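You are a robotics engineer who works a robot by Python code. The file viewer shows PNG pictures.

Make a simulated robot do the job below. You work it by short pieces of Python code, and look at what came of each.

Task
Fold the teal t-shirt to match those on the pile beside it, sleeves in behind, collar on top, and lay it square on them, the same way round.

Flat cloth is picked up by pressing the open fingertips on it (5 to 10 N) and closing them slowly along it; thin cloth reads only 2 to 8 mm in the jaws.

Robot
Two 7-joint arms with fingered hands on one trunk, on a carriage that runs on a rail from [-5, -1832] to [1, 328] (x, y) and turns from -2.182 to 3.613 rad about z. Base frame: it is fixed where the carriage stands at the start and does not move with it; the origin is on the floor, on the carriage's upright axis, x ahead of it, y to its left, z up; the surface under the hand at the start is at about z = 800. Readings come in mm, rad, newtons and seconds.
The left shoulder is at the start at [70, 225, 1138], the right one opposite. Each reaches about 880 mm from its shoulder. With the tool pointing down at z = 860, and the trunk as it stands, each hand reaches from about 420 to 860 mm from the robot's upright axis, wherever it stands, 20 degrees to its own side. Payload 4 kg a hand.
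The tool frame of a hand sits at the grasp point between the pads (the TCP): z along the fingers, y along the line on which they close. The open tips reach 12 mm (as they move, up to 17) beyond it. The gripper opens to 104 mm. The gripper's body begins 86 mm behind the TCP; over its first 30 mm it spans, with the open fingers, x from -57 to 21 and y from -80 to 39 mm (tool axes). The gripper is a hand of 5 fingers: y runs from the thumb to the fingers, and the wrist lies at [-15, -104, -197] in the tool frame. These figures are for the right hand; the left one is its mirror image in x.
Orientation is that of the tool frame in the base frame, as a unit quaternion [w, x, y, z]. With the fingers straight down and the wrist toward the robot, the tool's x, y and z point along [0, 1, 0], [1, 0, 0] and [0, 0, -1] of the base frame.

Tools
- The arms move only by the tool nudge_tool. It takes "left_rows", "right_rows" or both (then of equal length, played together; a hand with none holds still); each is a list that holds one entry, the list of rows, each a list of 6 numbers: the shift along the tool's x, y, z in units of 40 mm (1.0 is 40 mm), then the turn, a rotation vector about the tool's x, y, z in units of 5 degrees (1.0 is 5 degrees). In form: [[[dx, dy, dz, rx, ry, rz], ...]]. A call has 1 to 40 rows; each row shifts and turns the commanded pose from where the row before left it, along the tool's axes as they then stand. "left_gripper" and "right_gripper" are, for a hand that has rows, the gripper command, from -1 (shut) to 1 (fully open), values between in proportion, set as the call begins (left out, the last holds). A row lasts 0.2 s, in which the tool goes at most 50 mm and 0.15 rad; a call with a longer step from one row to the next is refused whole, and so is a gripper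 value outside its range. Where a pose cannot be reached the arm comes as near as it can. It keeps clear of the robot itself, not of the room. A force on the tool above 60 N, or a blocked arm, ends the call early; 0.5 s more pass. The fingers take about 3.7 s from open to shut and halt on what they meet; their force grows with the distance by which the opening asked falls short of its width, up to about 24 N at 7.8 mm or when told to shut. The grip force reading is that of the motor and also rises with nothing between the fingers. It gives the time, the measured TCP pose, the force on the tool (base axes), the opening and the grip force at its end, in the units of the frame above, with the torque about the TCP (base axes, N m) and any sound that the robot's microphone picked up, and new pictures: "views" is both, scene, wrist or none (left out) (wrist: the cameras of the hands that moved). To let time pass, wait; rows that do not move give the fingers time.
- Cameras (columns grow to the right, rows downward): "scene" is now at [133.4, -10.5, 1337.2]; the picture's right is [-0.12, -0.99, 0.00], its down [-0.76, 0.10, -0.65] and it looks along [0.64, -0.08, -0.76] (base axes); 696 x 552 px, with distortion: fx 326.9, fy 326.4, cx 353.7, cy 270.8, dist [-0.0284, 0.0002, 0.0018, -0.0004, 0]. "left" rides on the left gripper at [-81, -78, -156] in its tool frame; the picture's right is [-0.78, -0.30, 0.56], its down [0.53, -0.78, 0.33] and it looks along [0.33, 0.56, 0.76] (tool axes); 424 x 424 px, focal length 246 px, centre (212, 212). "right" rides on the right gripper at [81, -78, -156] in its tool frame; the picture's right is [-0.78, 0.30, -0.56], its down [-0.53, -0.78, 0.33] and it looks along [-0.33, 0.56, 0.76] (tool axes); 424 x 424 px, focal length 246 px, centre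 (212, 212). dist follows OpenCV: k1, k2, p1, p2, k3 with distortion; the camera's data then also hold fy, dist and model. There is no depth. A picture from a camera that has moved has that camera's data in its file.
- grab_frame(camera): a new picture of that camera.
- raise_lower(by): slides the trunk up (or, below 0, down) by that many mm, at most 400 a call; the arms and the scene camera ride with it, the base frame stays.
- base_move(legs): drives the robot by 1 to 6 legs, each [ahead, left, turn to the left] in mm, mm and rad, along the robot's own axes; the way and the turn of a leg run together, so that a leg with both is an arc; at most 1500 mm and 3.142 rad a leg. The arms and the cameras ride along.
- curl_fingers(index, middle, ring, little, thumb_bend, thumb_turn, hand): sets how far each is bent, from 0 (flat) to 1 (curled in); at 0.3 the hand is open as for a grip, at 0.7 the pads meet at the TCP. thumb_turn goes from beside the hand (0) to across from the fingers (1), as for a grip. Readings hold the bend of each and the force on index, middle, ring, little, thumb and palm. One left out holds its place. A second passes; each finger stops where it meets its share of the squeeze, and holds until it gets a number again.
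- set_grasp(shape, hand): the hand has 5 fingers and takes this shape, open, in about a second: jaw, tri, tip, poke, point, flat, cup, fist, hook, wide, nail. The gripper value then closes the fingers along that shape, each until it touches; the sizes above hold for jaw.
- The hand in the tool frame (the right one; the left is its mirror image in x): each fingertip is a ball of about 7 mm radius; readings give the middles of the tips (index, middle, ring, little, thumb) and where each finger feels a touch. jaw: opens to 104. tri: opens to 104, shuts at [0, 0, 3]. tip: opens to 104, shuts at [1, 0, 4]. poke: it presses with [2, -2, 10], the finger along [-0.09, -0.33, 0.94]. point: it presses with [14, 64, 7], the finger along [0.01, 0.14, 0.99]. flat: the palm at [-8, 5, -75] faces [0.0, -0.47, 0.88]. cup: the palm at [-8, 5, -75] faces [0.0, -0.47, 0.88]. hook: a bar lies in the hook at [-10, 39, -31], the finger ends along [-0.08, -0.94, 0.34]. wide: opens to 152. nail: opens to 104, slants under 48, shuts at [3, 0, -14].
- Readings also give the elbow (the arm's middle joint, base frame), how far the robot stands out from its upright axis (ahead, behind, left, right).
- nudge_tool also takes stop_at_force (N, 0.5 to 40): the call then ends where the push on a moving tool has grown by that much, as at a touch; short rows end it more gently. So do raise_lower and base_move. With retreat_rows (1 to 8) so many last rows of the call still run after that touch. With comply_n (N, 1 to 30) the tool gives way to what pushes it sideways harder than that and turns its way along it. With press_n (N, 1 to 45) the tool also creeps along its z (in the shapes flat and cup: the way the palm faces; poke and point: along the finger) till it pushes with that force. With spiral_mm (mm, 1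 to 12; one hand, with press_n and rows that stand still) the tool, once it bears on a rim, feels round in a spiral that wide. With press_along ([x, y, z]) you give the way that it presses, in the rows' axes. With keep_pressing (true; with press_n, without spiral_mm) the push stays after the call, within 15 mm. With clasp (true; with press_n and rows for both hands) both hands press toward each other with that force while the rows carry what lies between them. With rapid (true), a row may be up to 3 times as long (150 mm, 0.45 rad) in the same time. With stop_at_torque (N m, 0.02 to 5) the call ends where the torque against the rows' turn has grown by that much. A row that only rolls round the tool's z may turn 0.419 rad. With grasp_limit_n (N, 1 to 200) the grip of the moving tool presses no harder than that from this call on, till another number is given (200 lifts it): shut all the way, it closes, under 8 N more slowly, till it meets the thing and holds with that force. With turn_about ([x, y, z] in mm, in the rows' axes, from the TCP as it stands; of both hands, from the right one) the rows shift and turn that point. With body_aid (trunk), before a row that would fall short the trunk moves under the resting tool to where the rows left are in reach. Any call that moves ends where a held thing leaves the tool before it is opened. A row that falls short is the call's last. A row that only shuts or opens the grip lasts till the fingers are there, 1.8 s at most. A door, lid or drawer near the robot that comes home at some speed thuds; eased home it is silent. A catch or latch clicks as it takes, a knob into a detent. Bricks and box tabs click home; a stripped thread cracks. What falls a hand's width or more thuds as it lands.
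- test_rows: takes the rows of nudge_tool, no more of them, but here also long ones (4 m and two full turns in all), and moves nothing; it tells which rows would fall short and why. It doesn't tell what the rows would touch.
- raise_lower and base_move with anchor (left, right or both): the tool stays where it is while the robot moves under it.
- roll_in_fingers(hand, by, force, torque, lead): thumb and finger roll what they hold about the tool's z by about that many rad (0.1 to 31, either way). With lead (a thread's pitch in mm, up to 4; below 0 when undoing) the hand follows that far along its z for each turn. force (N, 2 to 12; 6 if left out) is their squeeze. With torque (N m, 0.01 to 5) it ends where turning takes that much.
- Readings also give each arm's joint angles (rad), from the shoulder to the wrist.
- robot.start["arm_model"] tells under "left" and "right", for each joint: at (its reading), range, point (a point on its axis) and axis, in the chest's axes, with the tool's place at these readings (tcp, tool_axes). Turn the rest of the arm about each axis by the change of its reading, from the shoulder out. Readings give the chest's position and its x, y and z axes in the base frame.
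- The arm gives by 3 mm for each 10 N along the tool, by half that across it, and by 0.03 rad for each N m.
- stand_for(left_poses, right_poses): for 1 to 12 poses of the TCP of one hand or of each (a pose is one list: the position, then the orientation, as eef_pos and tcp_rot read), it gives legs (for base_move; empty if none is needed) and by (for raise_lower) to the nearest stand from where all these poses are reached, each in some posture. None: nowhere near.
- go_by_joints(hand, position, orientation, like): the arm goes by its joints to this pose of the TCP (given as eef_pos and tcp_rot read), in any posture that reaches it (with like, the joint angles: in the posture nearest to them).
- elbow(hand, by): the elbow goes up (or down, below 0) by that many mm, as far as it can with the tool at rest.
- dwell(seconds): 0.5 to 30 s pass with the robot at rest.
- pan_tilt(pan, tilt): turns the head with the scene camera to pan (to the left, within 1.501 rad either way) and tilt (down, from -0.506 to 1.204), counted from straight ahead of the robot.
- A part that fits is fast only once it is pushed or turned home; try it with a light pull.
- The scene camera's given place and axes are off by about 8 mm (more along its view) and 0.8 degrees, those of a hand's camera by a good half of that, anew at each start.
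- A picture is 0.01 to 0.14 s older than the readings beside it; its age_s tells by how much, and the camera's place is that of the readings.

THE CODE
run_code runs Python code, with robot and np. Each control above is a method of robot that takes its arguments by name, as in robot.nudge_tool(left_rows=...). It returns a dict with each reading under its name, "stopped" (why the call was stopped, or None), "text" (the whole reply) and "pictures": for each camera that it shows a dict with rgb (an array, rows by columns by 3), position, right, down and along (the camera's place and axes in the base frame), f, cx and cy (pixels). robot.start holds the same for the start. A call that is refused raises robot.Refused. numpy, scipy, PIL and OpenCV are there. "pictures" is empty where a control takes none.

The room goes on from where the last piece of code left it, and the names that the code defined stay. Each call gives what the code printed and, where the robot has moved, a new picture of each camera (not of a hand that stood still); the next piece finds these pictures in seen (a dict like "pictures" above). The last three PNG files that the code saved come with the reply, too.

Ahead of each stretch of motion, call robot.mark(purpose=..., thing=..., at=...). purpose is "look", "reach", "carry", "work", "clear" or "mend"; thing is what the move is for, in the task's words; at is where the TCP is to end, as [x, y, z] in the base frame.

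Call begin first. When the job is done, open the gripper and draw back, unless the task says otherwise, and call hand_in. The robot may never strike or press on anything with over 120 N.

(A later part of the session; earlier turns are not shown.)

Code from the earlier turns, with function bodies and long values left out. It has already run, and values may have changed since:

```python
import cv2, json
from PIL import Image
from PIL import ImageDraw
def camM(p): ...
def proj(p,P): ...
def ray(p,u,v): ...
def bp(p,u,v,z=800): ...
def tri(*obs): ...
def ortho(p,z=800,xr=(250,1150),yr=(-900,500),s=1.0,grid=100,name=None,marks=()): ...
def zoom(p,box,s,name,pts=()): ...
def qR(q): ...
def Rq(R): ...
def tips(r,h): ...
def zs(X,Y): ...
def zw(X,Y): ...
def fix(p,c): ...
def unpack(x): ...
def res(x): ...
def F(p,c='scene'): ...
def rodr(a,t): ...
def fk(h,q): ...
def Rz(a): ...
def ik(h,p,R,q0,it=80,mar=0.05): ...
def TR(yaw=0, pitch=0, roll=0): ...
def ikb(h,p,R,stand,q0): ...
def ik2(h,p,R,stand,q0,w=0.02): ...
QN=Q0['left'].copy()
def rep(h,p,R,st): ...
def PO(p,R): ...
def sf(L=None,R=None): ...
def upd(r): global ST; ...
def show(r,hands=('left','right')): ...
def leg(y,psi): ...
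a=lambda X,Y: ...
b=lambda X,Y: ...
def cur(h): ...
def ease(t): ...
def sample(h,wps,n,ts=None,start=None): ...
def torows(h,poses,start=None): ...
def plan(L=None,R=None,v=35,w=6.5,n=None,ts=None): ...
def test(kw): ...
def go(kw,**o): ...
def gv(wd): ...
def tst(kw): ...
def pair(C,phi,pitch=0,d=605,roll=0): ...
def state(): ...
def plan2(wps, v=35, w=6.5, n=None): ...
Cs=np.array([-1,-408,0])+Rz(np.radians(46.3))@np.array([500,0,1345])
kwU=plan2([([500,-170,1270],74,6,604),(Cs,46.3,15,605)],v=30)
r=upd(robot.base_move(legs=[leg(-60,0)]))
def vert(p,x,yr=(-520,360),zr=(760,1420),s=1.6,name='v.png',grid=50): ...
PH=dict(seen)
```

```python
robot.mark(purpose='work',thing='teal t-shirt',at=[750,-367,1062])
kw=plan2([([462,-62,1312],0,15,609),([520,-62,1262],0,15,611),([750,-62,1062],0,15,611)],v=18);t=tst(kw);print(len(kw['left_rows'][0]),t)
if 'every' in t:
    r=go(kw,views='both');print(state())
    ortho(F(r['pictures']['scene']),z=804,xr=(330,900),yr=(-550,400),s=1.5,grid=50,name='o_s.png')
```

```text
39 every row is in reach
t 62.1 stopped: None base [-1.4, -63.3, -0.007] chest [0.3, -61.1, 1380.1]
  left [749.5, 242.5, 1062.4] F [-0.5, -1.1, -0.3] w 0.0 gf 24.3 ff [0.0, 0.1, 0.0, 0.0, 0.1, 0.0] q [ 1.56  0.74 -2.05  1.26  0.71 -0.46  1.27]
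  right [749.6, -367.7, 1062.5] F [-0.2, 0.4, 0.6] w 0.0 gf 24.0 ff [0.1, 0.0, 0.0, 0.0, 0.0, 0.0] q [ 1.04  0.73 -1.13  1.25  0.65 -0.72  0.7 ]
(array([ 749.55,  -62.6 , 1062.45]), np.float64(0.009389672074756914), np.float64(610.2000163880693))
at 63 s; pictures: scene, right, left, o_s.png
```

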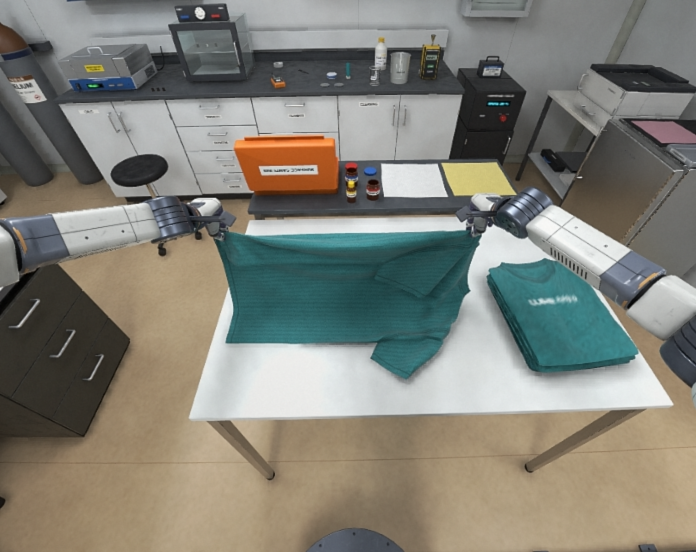

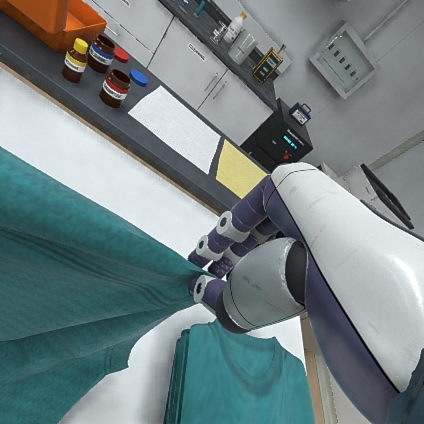

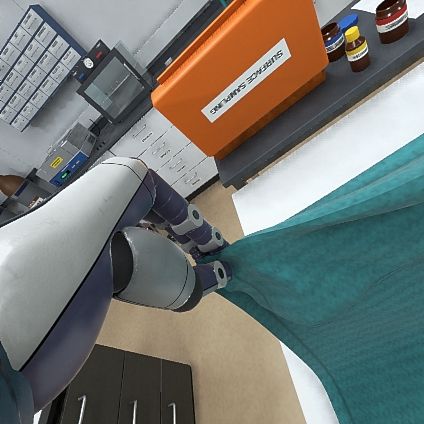

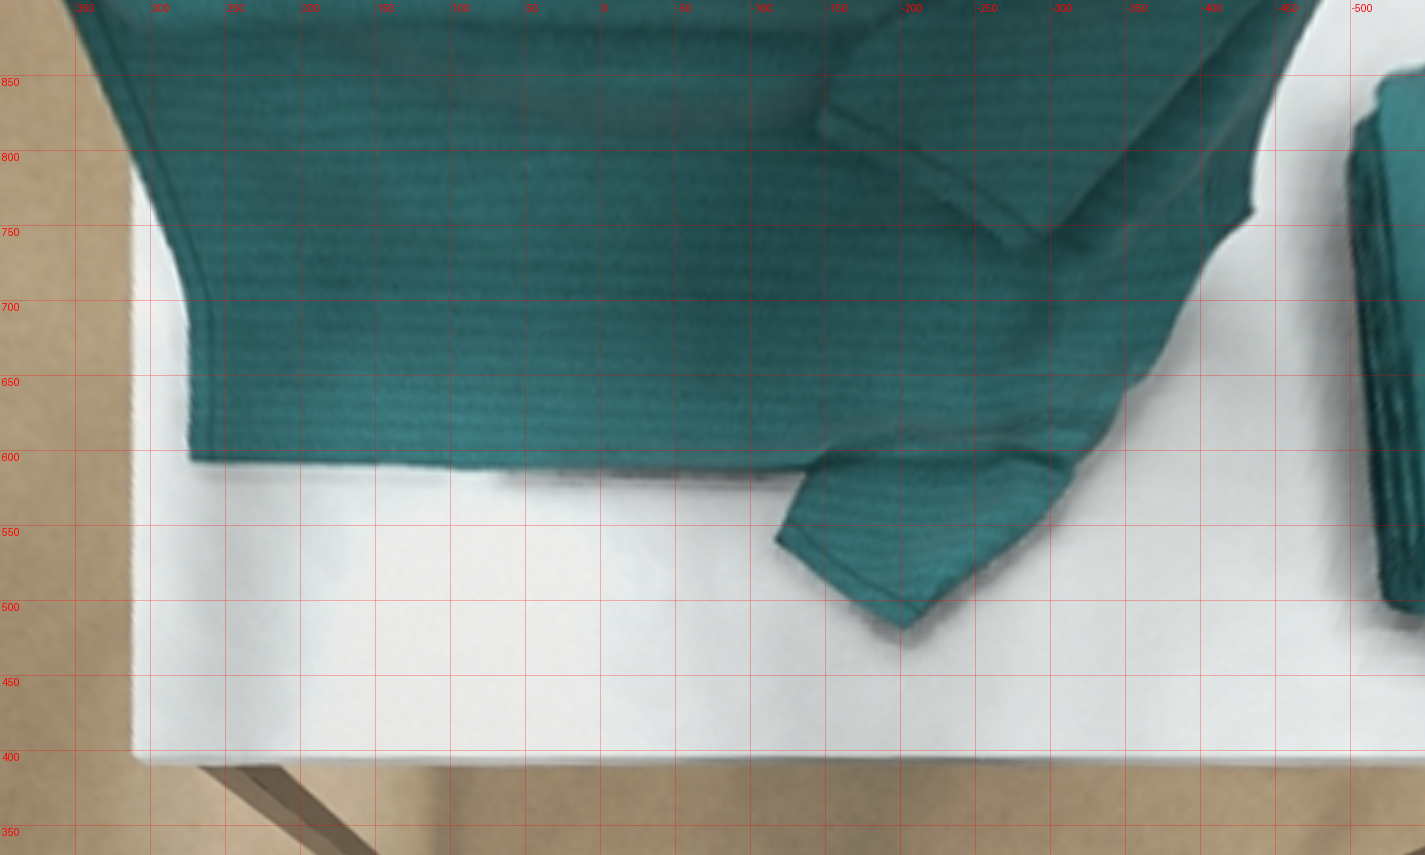

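```python
PI=dict(seen)
def zb(p,box,s,name,g=1.6):
    q=dict(p);q['rgb']=np.clip(p['rgb'].astype(float)*g,0,255).astype(np.uint8);zoom(q,box,s,name)
zb(PI['scene'],(340,220,500,390),7,'z1.png',1.9)
zb(PI['right'],(0,220,220,424),5,'z2.png',1.6)
```

```text
at 63 s; pictures: z1.png, z2.png
```

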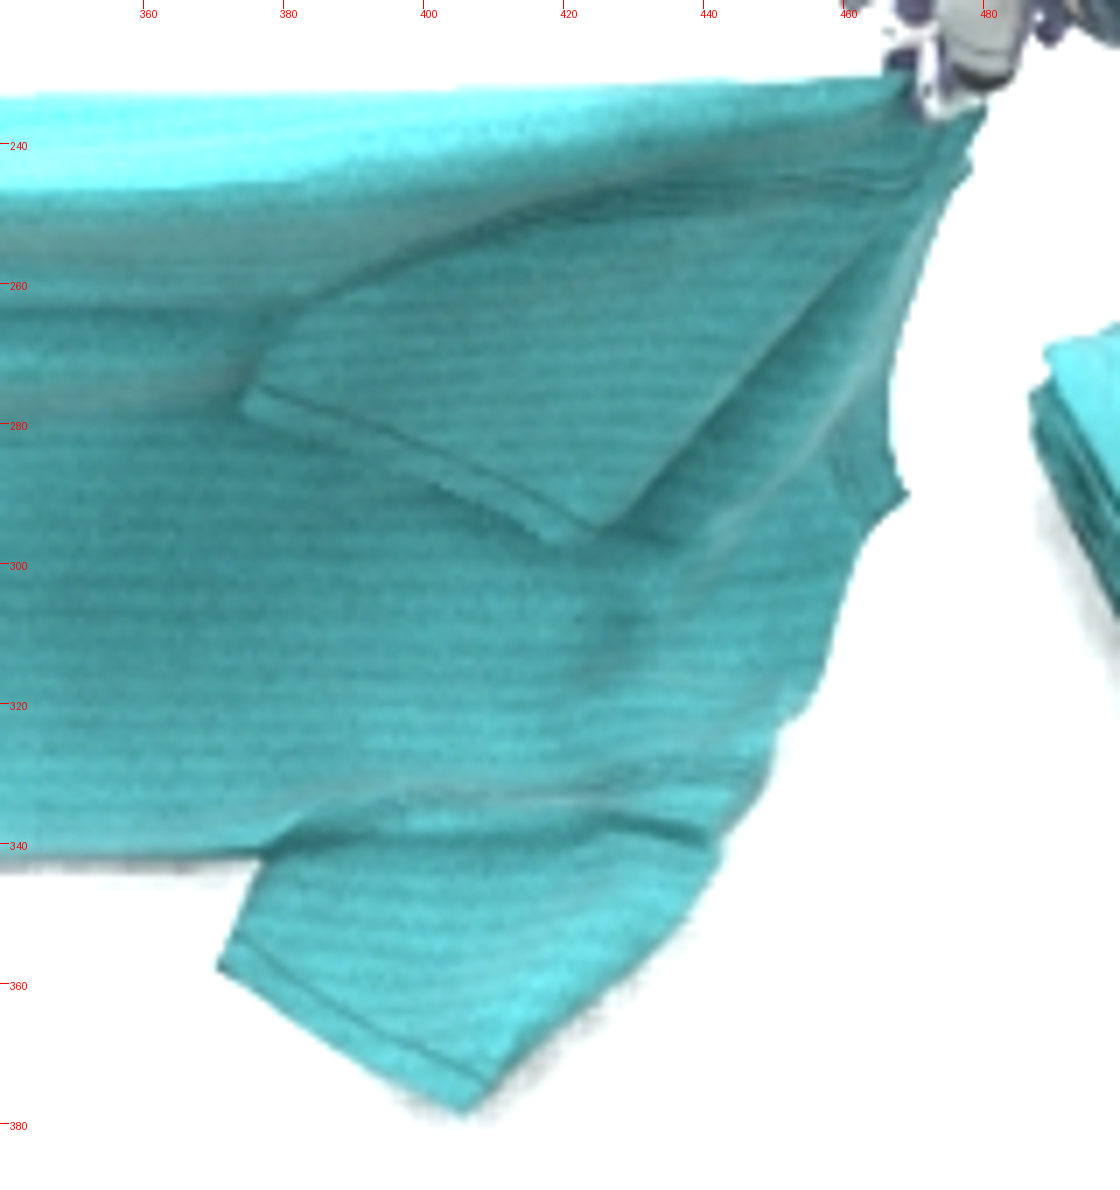

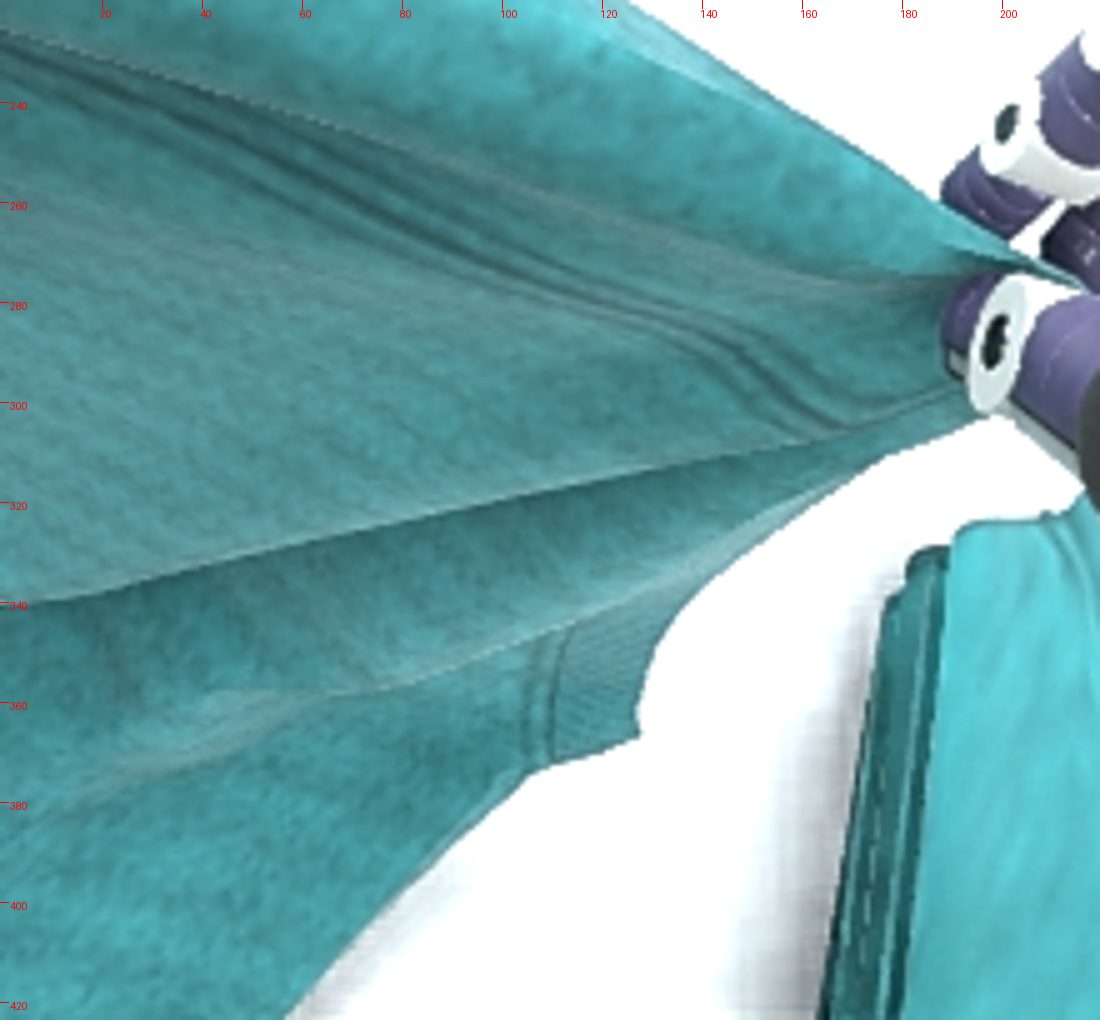

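```python
for xn in (490,515,540):
    best=[]
    for y in (-60,-20,20,60,100):
        for psi in (-20,-25,-30,-35):
            a_=ik2('right',[xn,-81,812],TR(-82,0,0),(y,psi,1080),QN);b_=ik2('left',[xn+232,-81,812],TR(-80,0,6),(y,psi,1080),QN)
            sw=[np.linalg.norm(v[3][5]-v[3][1]) for v in(a_,b_)]
            if a_[1]<.5 and b_[1]<.5: best.append((round(max(sw)),y,psi,a_[0][1].round(2),a_[0][5].round(2),a_[0][6].round(2)))
    print(xn,sorted(best)[:5])
    print(sf(R=[PO([xn,-81,812],TR(-82,0,0))],L=[PO([xn+232,-81,812],TR(-80,0,6))]))
```

```text
490 [(563, 100, -35, np.float64(-0.29), np.float64(-1.77), np.float64(2.36)), (566, 20, -30, np.float64(-0.37), np.float64(-1.88), np.float64(2.46)), (566, 60, -30, np.float64(-0.29), np.float64(-1.78), np.float64(2.47)), (568, -20, -25, np.float64(-0.37), np.float64(-1.92), np.float64(2.53)), (568, 60, -35, np.float64(-0.37), np.float64(-1.86), np.float64(2.36))]
([[-0.6, 77.3, 0.0], [0.0, 0.0, -0.524]], -300.0)
515 [(586, 100, -35, np.float64(-0.34), np.float64(-1.78), np.float64(2.27)), (589, 60, -30, np.float64(-0.32), np.float64(-1.79), np.float64(2.37)), (595, 20, -25, np.float64(-0.32), np.float64(-1.81), np.float64(2.46)), (603, -20, -20, np.float64(-0.32), np.float64(-1.82), np.float64(2.54)), (604, 100, -30, np.float64(-0.23), np.float64(-1.76), np.float64(2.36))]
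([[-0.6, 77.3, 0.0], [0.0, 0.0, -0.262]], -400.0)
540 [(613, 60, -30, np.float64(-0.37), np.float64(-1.81), np.float64(2.26)), (619, 20, -25, np.float64(-0.36), np.float64(-1.82), np.float64(2.36)), (627, -20, -20, np.float64(-0.36), np.float64(-1.84), np.float64(2.44)), (627, 100, -30, np.float64(-0.28), np.float64(-1.77), np.float64(2.26)), (631, 60, -25, np.float64(-0.26), np.float64(-1.78), np.float64(2.36))]
([[-0.7, 150.0, 0.0], [0.0, 0.0, -0.524]], -400.0)
at 63 s; pictures: scene
```

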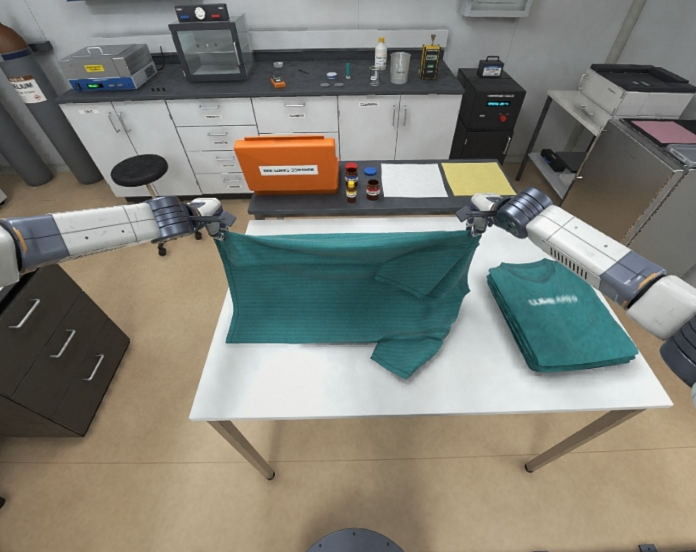

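```python
robot.mark(purpose='work',thing='teal t-shirt, sleeve',at=[835,-367,1068])
kw=plan2([([835,-62,1068],0,28,611)],v=12);t=tst(kw);print(len(kw['left_rows'][0]),t)
if 'every' in t:
    r=go(kw,views='both');print(state())
    ortho(F(r['pictures']['scene']),z=804,xr=(330,900),yr=(-550,400),s=1.5,grid=50,name='o_s.png')
    zb(r['pictures']['scene'],(340,205,500,375),7,'z1.png',1.7)
```

```text
10 every row is in reach
t 65.3 stopped: None base [-1.4, -63.3, -0.007] chest [0.3, -61.1, 1381.4]
  left [835.3, 244.4, 1068.0] F [-0.9, -0.6, -0.8] w 0.0 gf 24.3 ff [0.0, 0.0, 0.1, 0.0, 0.1, 0.0] q [ 1.34  0.57 -1.78  0.87  0.3  -0.29  1.46]
  right [835.4, -367.4, 1067.6] F [-0.2, -0.3, 0.9] w 0.0 gf 24.6 ff [0.0, 0.0, 0.0, 0.0, 0.0, 0.0] q [ 1.07  0.52 -1.08  0.84  0.49 -0.38  0.68]
(array([ 835.35,  -61.5 , 1067.8 ]), np.float64(0.009365115888010141), np.float64(611.8001389342764))
at 66 s; pictures: scene, right, left, o_s.png, z1.png
```

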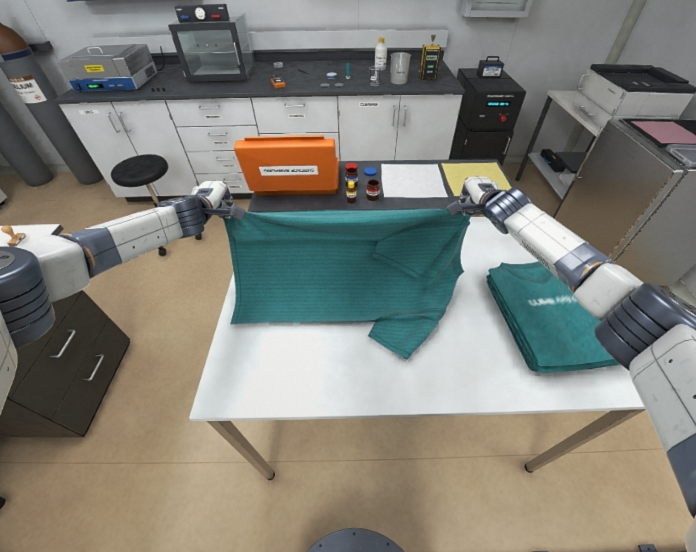

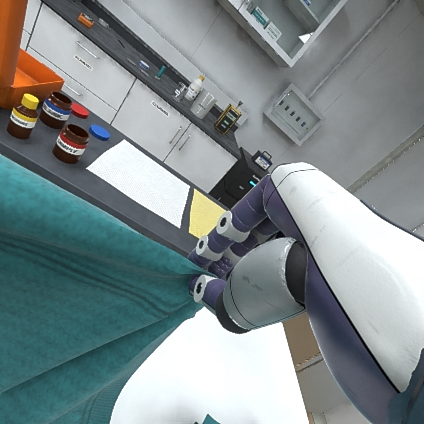

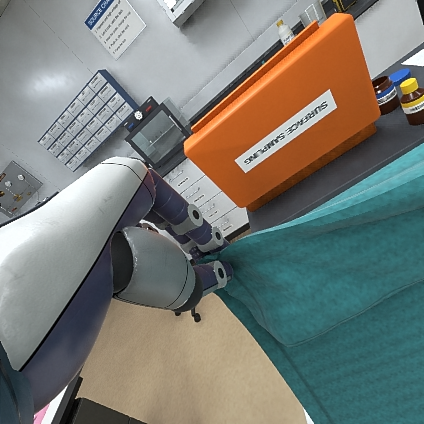

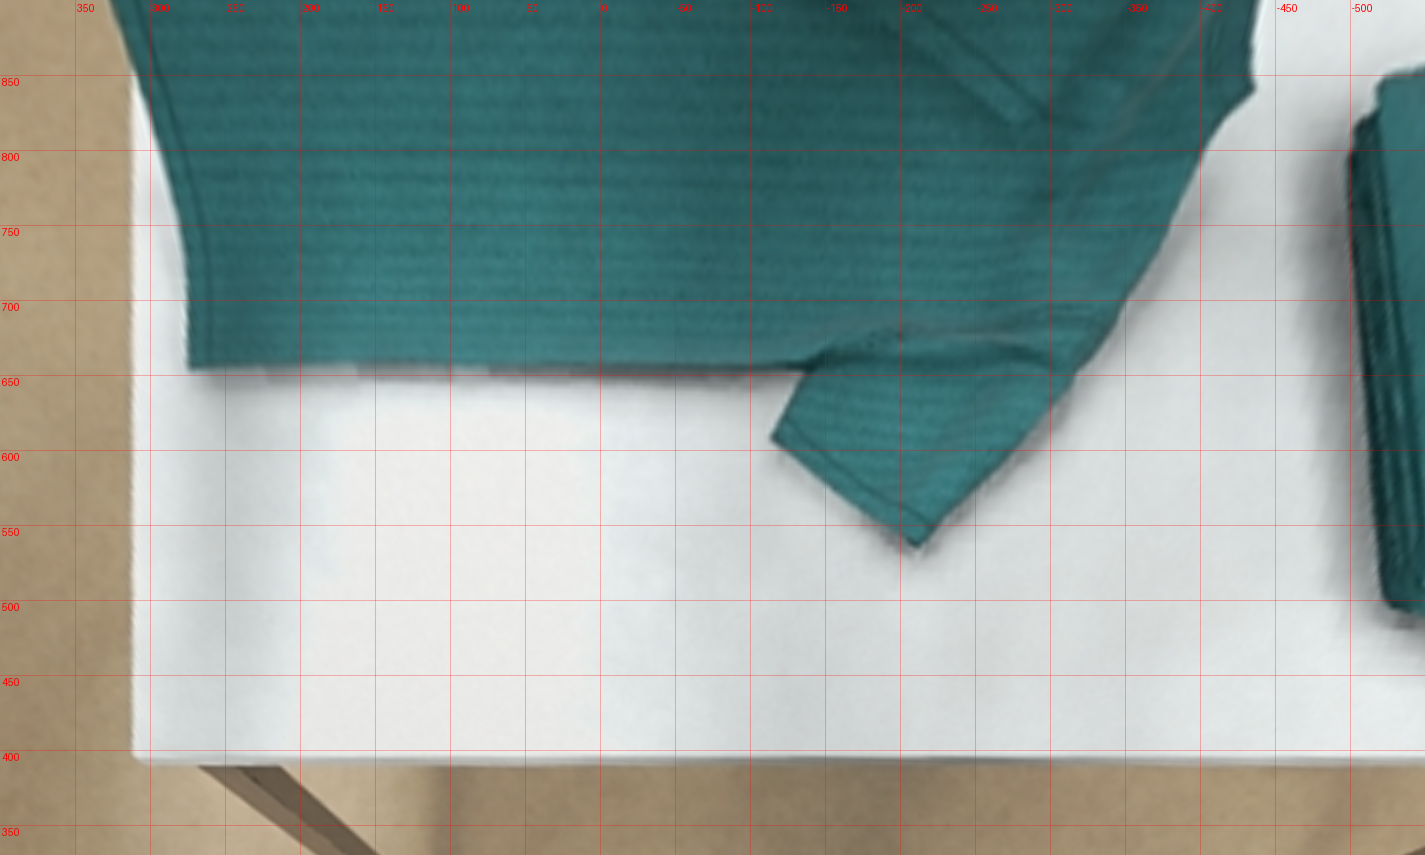

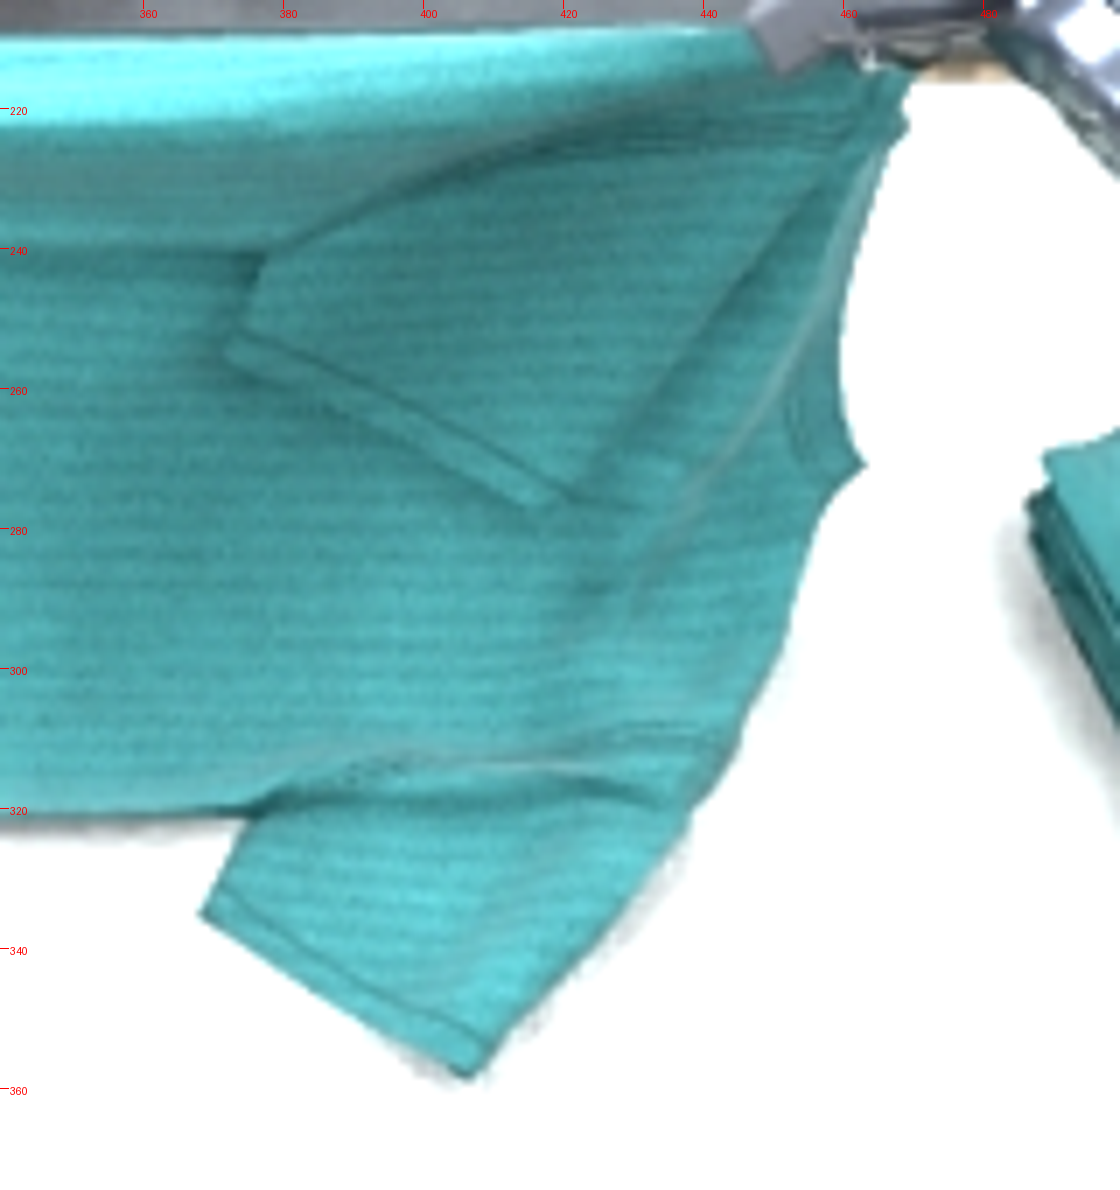

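```python
robot.mark(purpose='work',thing='teal t-shirt',at=[570,-367,882])
kw=plan2([([778,-62,1057],0,26,611),([730,-62,1018],0,26,611),([570,-62,882],0,30,611)],v=17);t=tst(kw);print(len(kw['left_rows'][0]),t)
if 'every' in t:
    r=go(kw,views='both');print(state())
    ortho(F(r['pictures']['scene']),z=812,xr=(330,900),yr=(-550,400),s=1.5,grid=50,name='o_s.png')
    zb(r['pictures']['scene'],(190,250,520,400),5,'z1.png',1.5)
```

```text
28 every row is in reach
t 72.1 stopped: None base [-1.4, -63.3, -0.007] chest [0.2, -61.1, 1380.7]
  left [568.8, 241.3, 884.0] F [-1.1, -0.5, -0.8] w 0.0 gf 24.5 ff [0.0, 0.1, 0.0, 0.0, 0.1, 0.0] q [ 0.7   0.95 -1.59  1.57 -0.72 -0.77  2.16]
  right [569.5, -367.1, 884.0] F [0.1, -0.4, 1.5] w 0.0 gf 23.7 ff [0.0, 0.0, 0.0, 0.0, 0.0, 0.0] q [ 0.07  0.7  -0.58  1.55 -0.63 -0.42  1.43]
(array([569.15, -62.9 , 884.  ]), np.float64(0.06592213668879646), np.float64(608.4004026954618))
at 73 s; pictures: scene, right, left, o_s.png, z1.png
```

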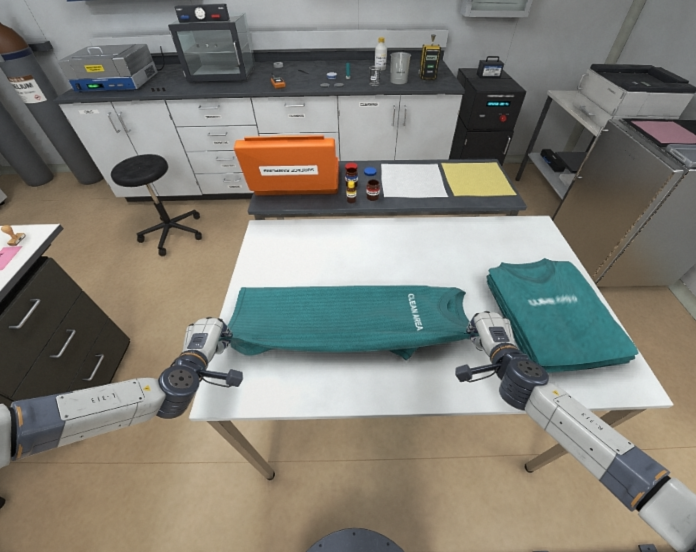

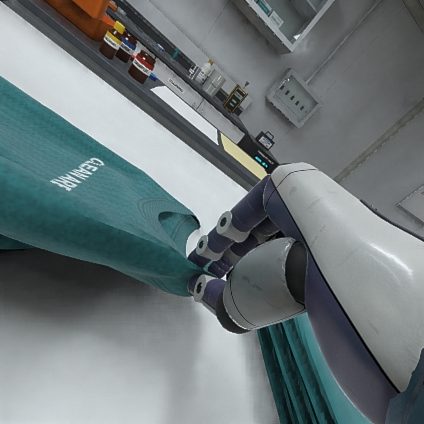

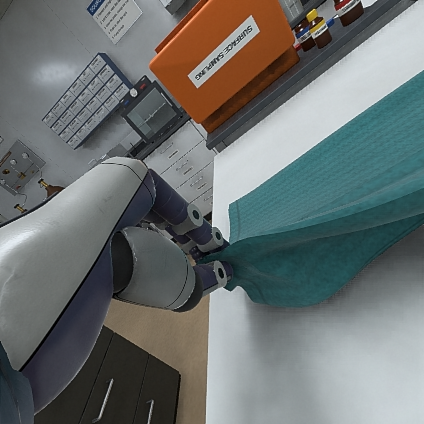

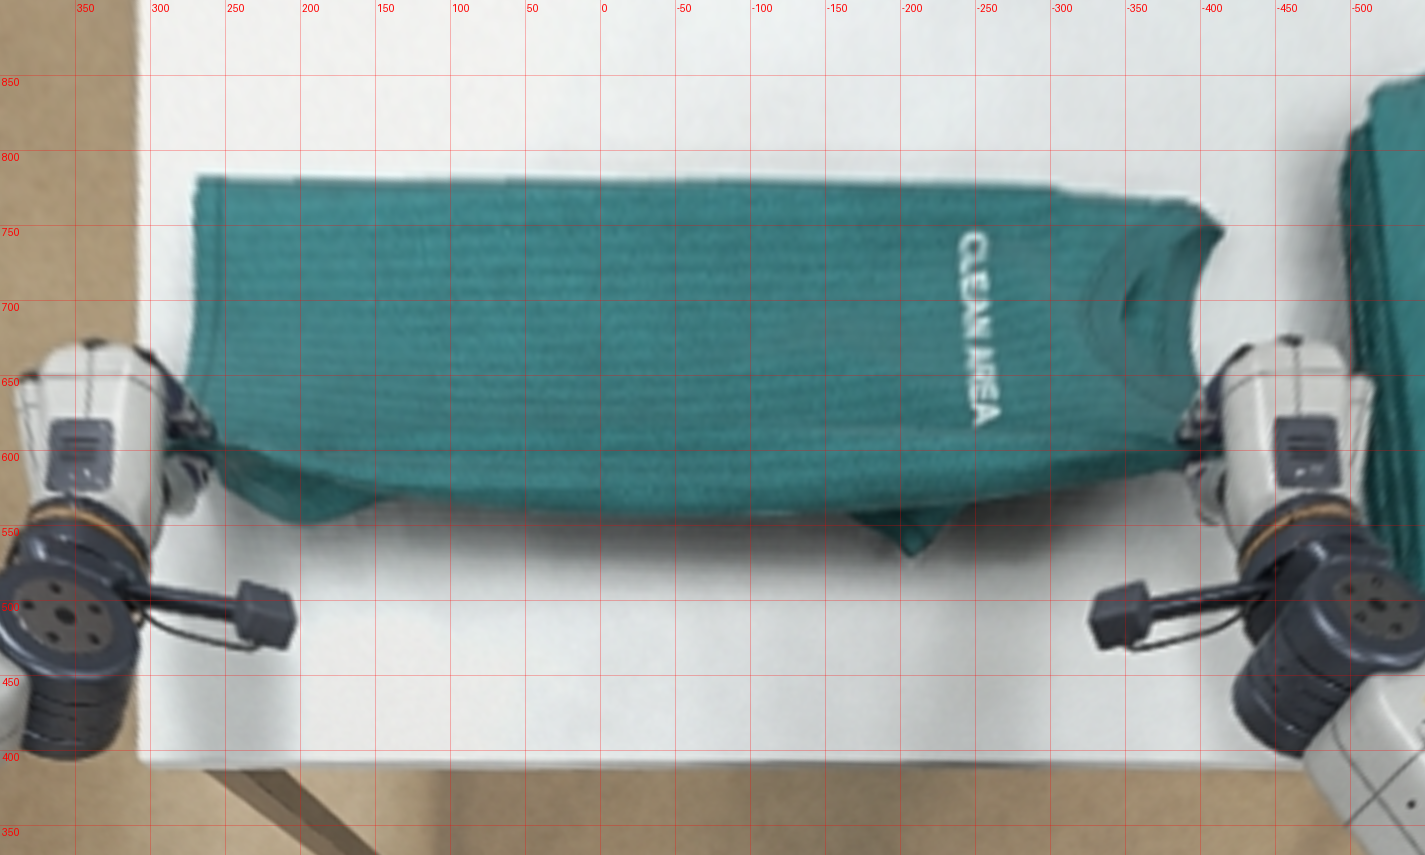

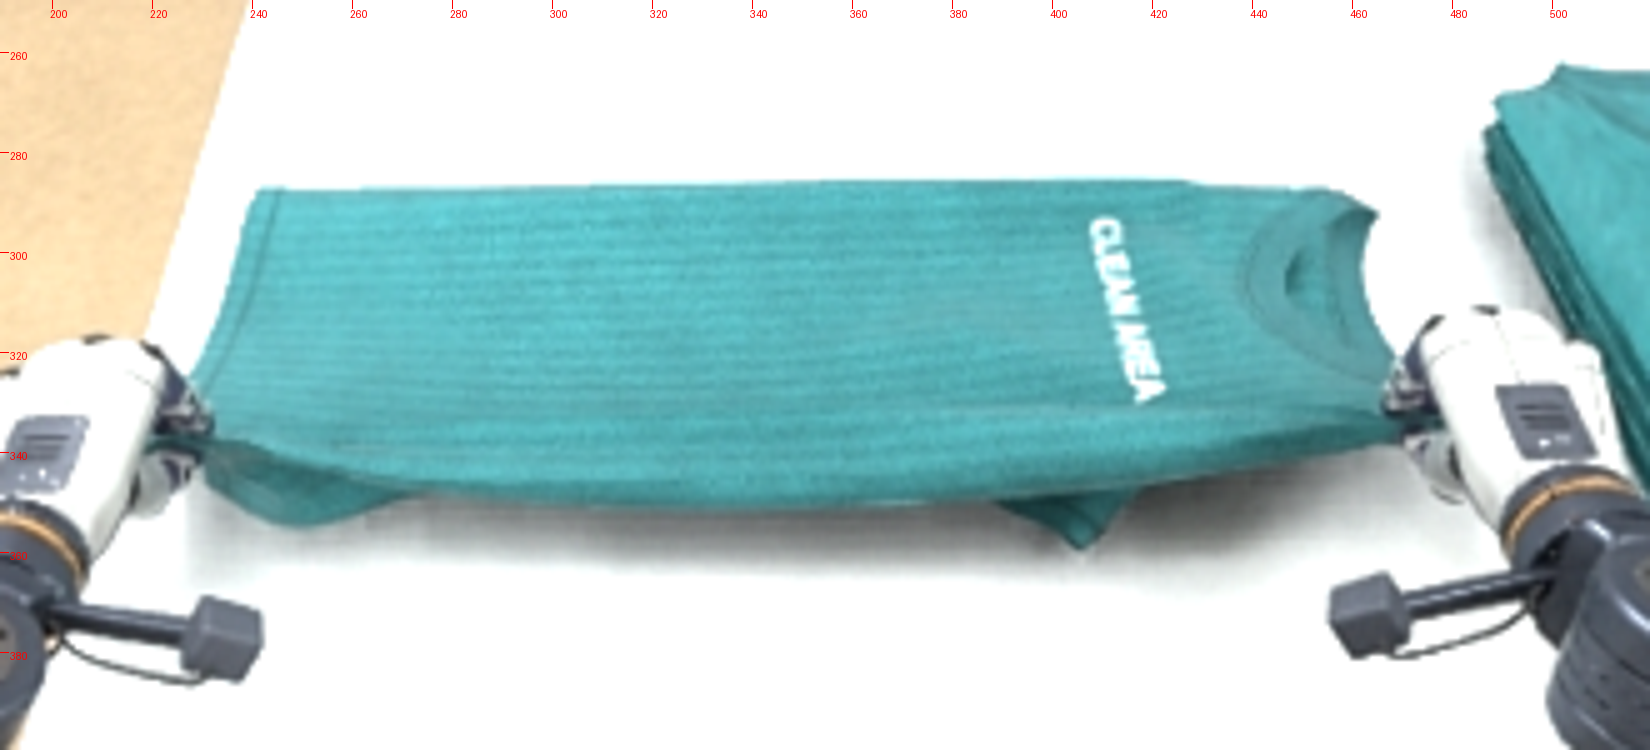

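```python
PJ=dict(seen)
print(tri((F(PJ['scene']),250,354),(F(PJ['left'],'left'),295,308)))
for uv in [(252,301),(275,307),(300,307),(325,299),(345,284),(375,258),(420,228)]:
    print(uv,[bp(F(PJ['left'],'left'),*uv,z).round() for z in (804,820)])
print('C',tri((F(PJ['scene']),410,293.5),(F(PJ['right'],'right'),99,161)))
print('collar tip',tri((F(PJ['scene']),465,292),(F(PJ['right'],'right'),200,222)))
print('hem far',tri((F(PJ['scene']),241,287),(F(PJ['left'],'left'),229,204)))
zb(PJ['left'],(180,130,424,374),4,'z1.png',1.5)
zb(PJ['right'],(0,100,244,344),4,'z2.png',1.5)
```

```text
(array([574.323, 216.866, 778.556]), [8.7, 8.7])
(252, 301) [array([584., 256., 804.]), array([570., 247., 820.])]
(275, 307) [array([567., 235., 804.]), array([554., 228., 820.])]
(300, 307) [array([558., 214., 804.]), array([546., 209., 820.])]
(325, 299) [array([555., 193., 804.]), array([543., 190., 820.])]
(345, 284) [array([560., 175., 804.]), array([548., 174., 820.])]
(375, 258) [array([570., 146., 804.]), array([557., 148., 820.])]
(420, 228) [array([577., 110., 804.]), array([563., 114., 820.])]
C (array([ 747.918, -247.792,  806.532]), [1.3, 1.3])
collar tip (array([ 745.031, -412.426,  813.923]), [2.0, 2.0])
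hem far (array([787.658, 271.291, 805.498]), [0.3, 0.3])
at 73 s; pictures: z1.png, z2.png
```

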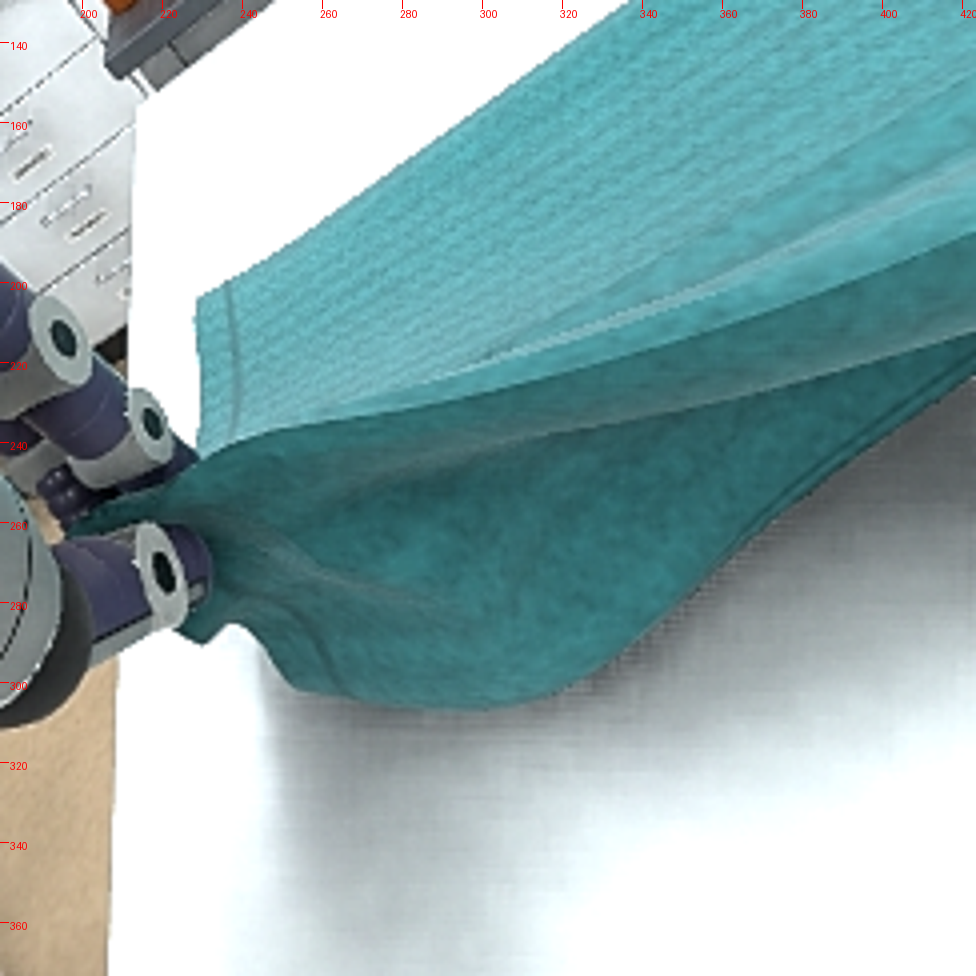

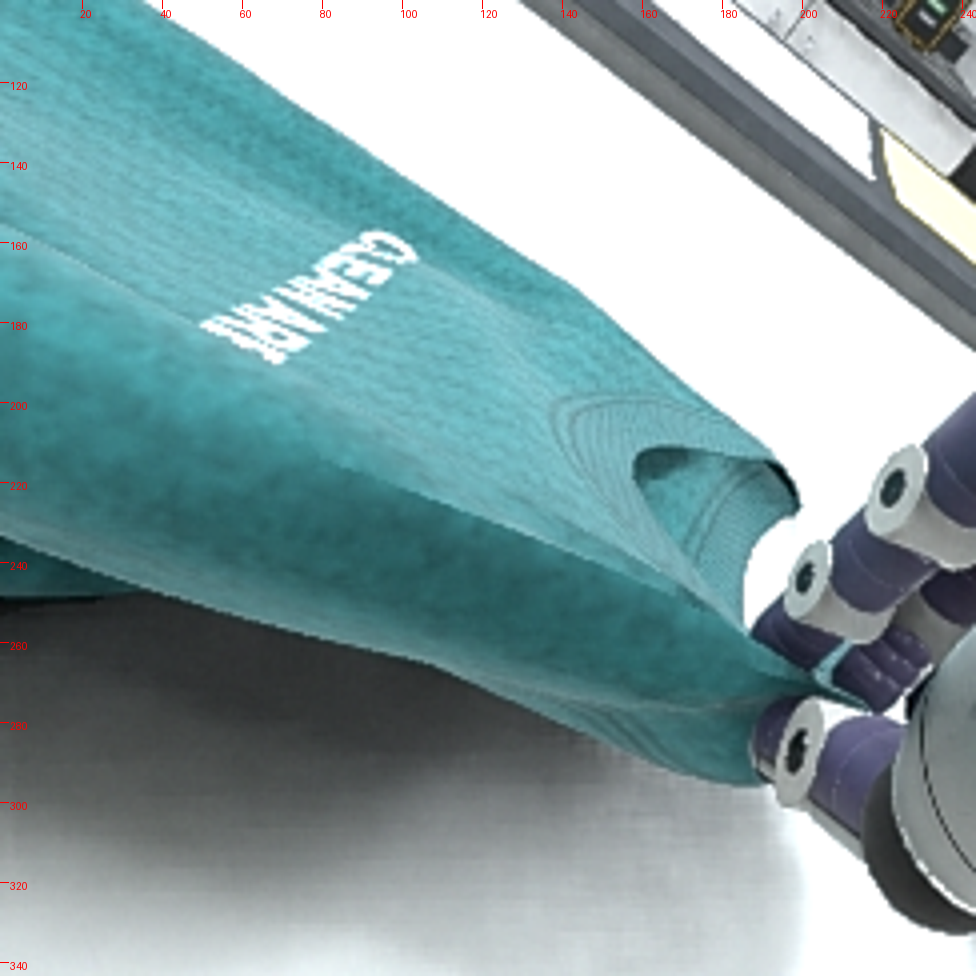

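```python
robot.mark(purpose='work',thing='teal t-shirt',at=[503,-367,843])
kw=plan2([([528,-62,872],0,30,611),([503,-62,843],0,30,611)],v=10);t=tst(kw);print(len(kw['left_rows'][0]),t)
if 'every' in t:
    r=go(kw,views='both');print(state())
    ortho(F(r['pictures']['scene']),z=810,xr=(330,900),yr=(-550,400),s=1.5,grid=50,name='o_s.png')
    zb(r['pictures']['left'],(180,130,424,374),4,'z1.png',1.4)
    zb(r['pictures']['right'],(0,100,244,344),4,'z2.png',1.4)
```

```text
12 every row is in reach
t 76.9 stopped: None base [-1.4, -63.3, -0.007] chest [0.3, -61.2, 1380.7]
  left [503.3, 243.8, 842.7] F [-1.1, -0.6, -0.5] w 0.0 gf 23.7 ff [0.0, 0.1, 0.1, 0.1, 0.0, 0.0] q [ 0.54  0.96 -1.59  1.58 -0.9  -0.88  2.28]
  right [502.2, -367.5, 842.4] F [0.4, -0.4, 1.5] w 0.0 gf 24.0 ff [0.1, 0.0, 0.0, 0.0, 0.0, 0.0] q [-0.17  0.61 -0.41  1.57 -0.95 -0.33  1.59]
(array([502.75, -61.85, 842.55]), np.float64(-0.10310042440568702), np.float64(611.3010633067801))
at 77 s; pictures: scene, right, left, o_s.png, z1.png, z2.png
```

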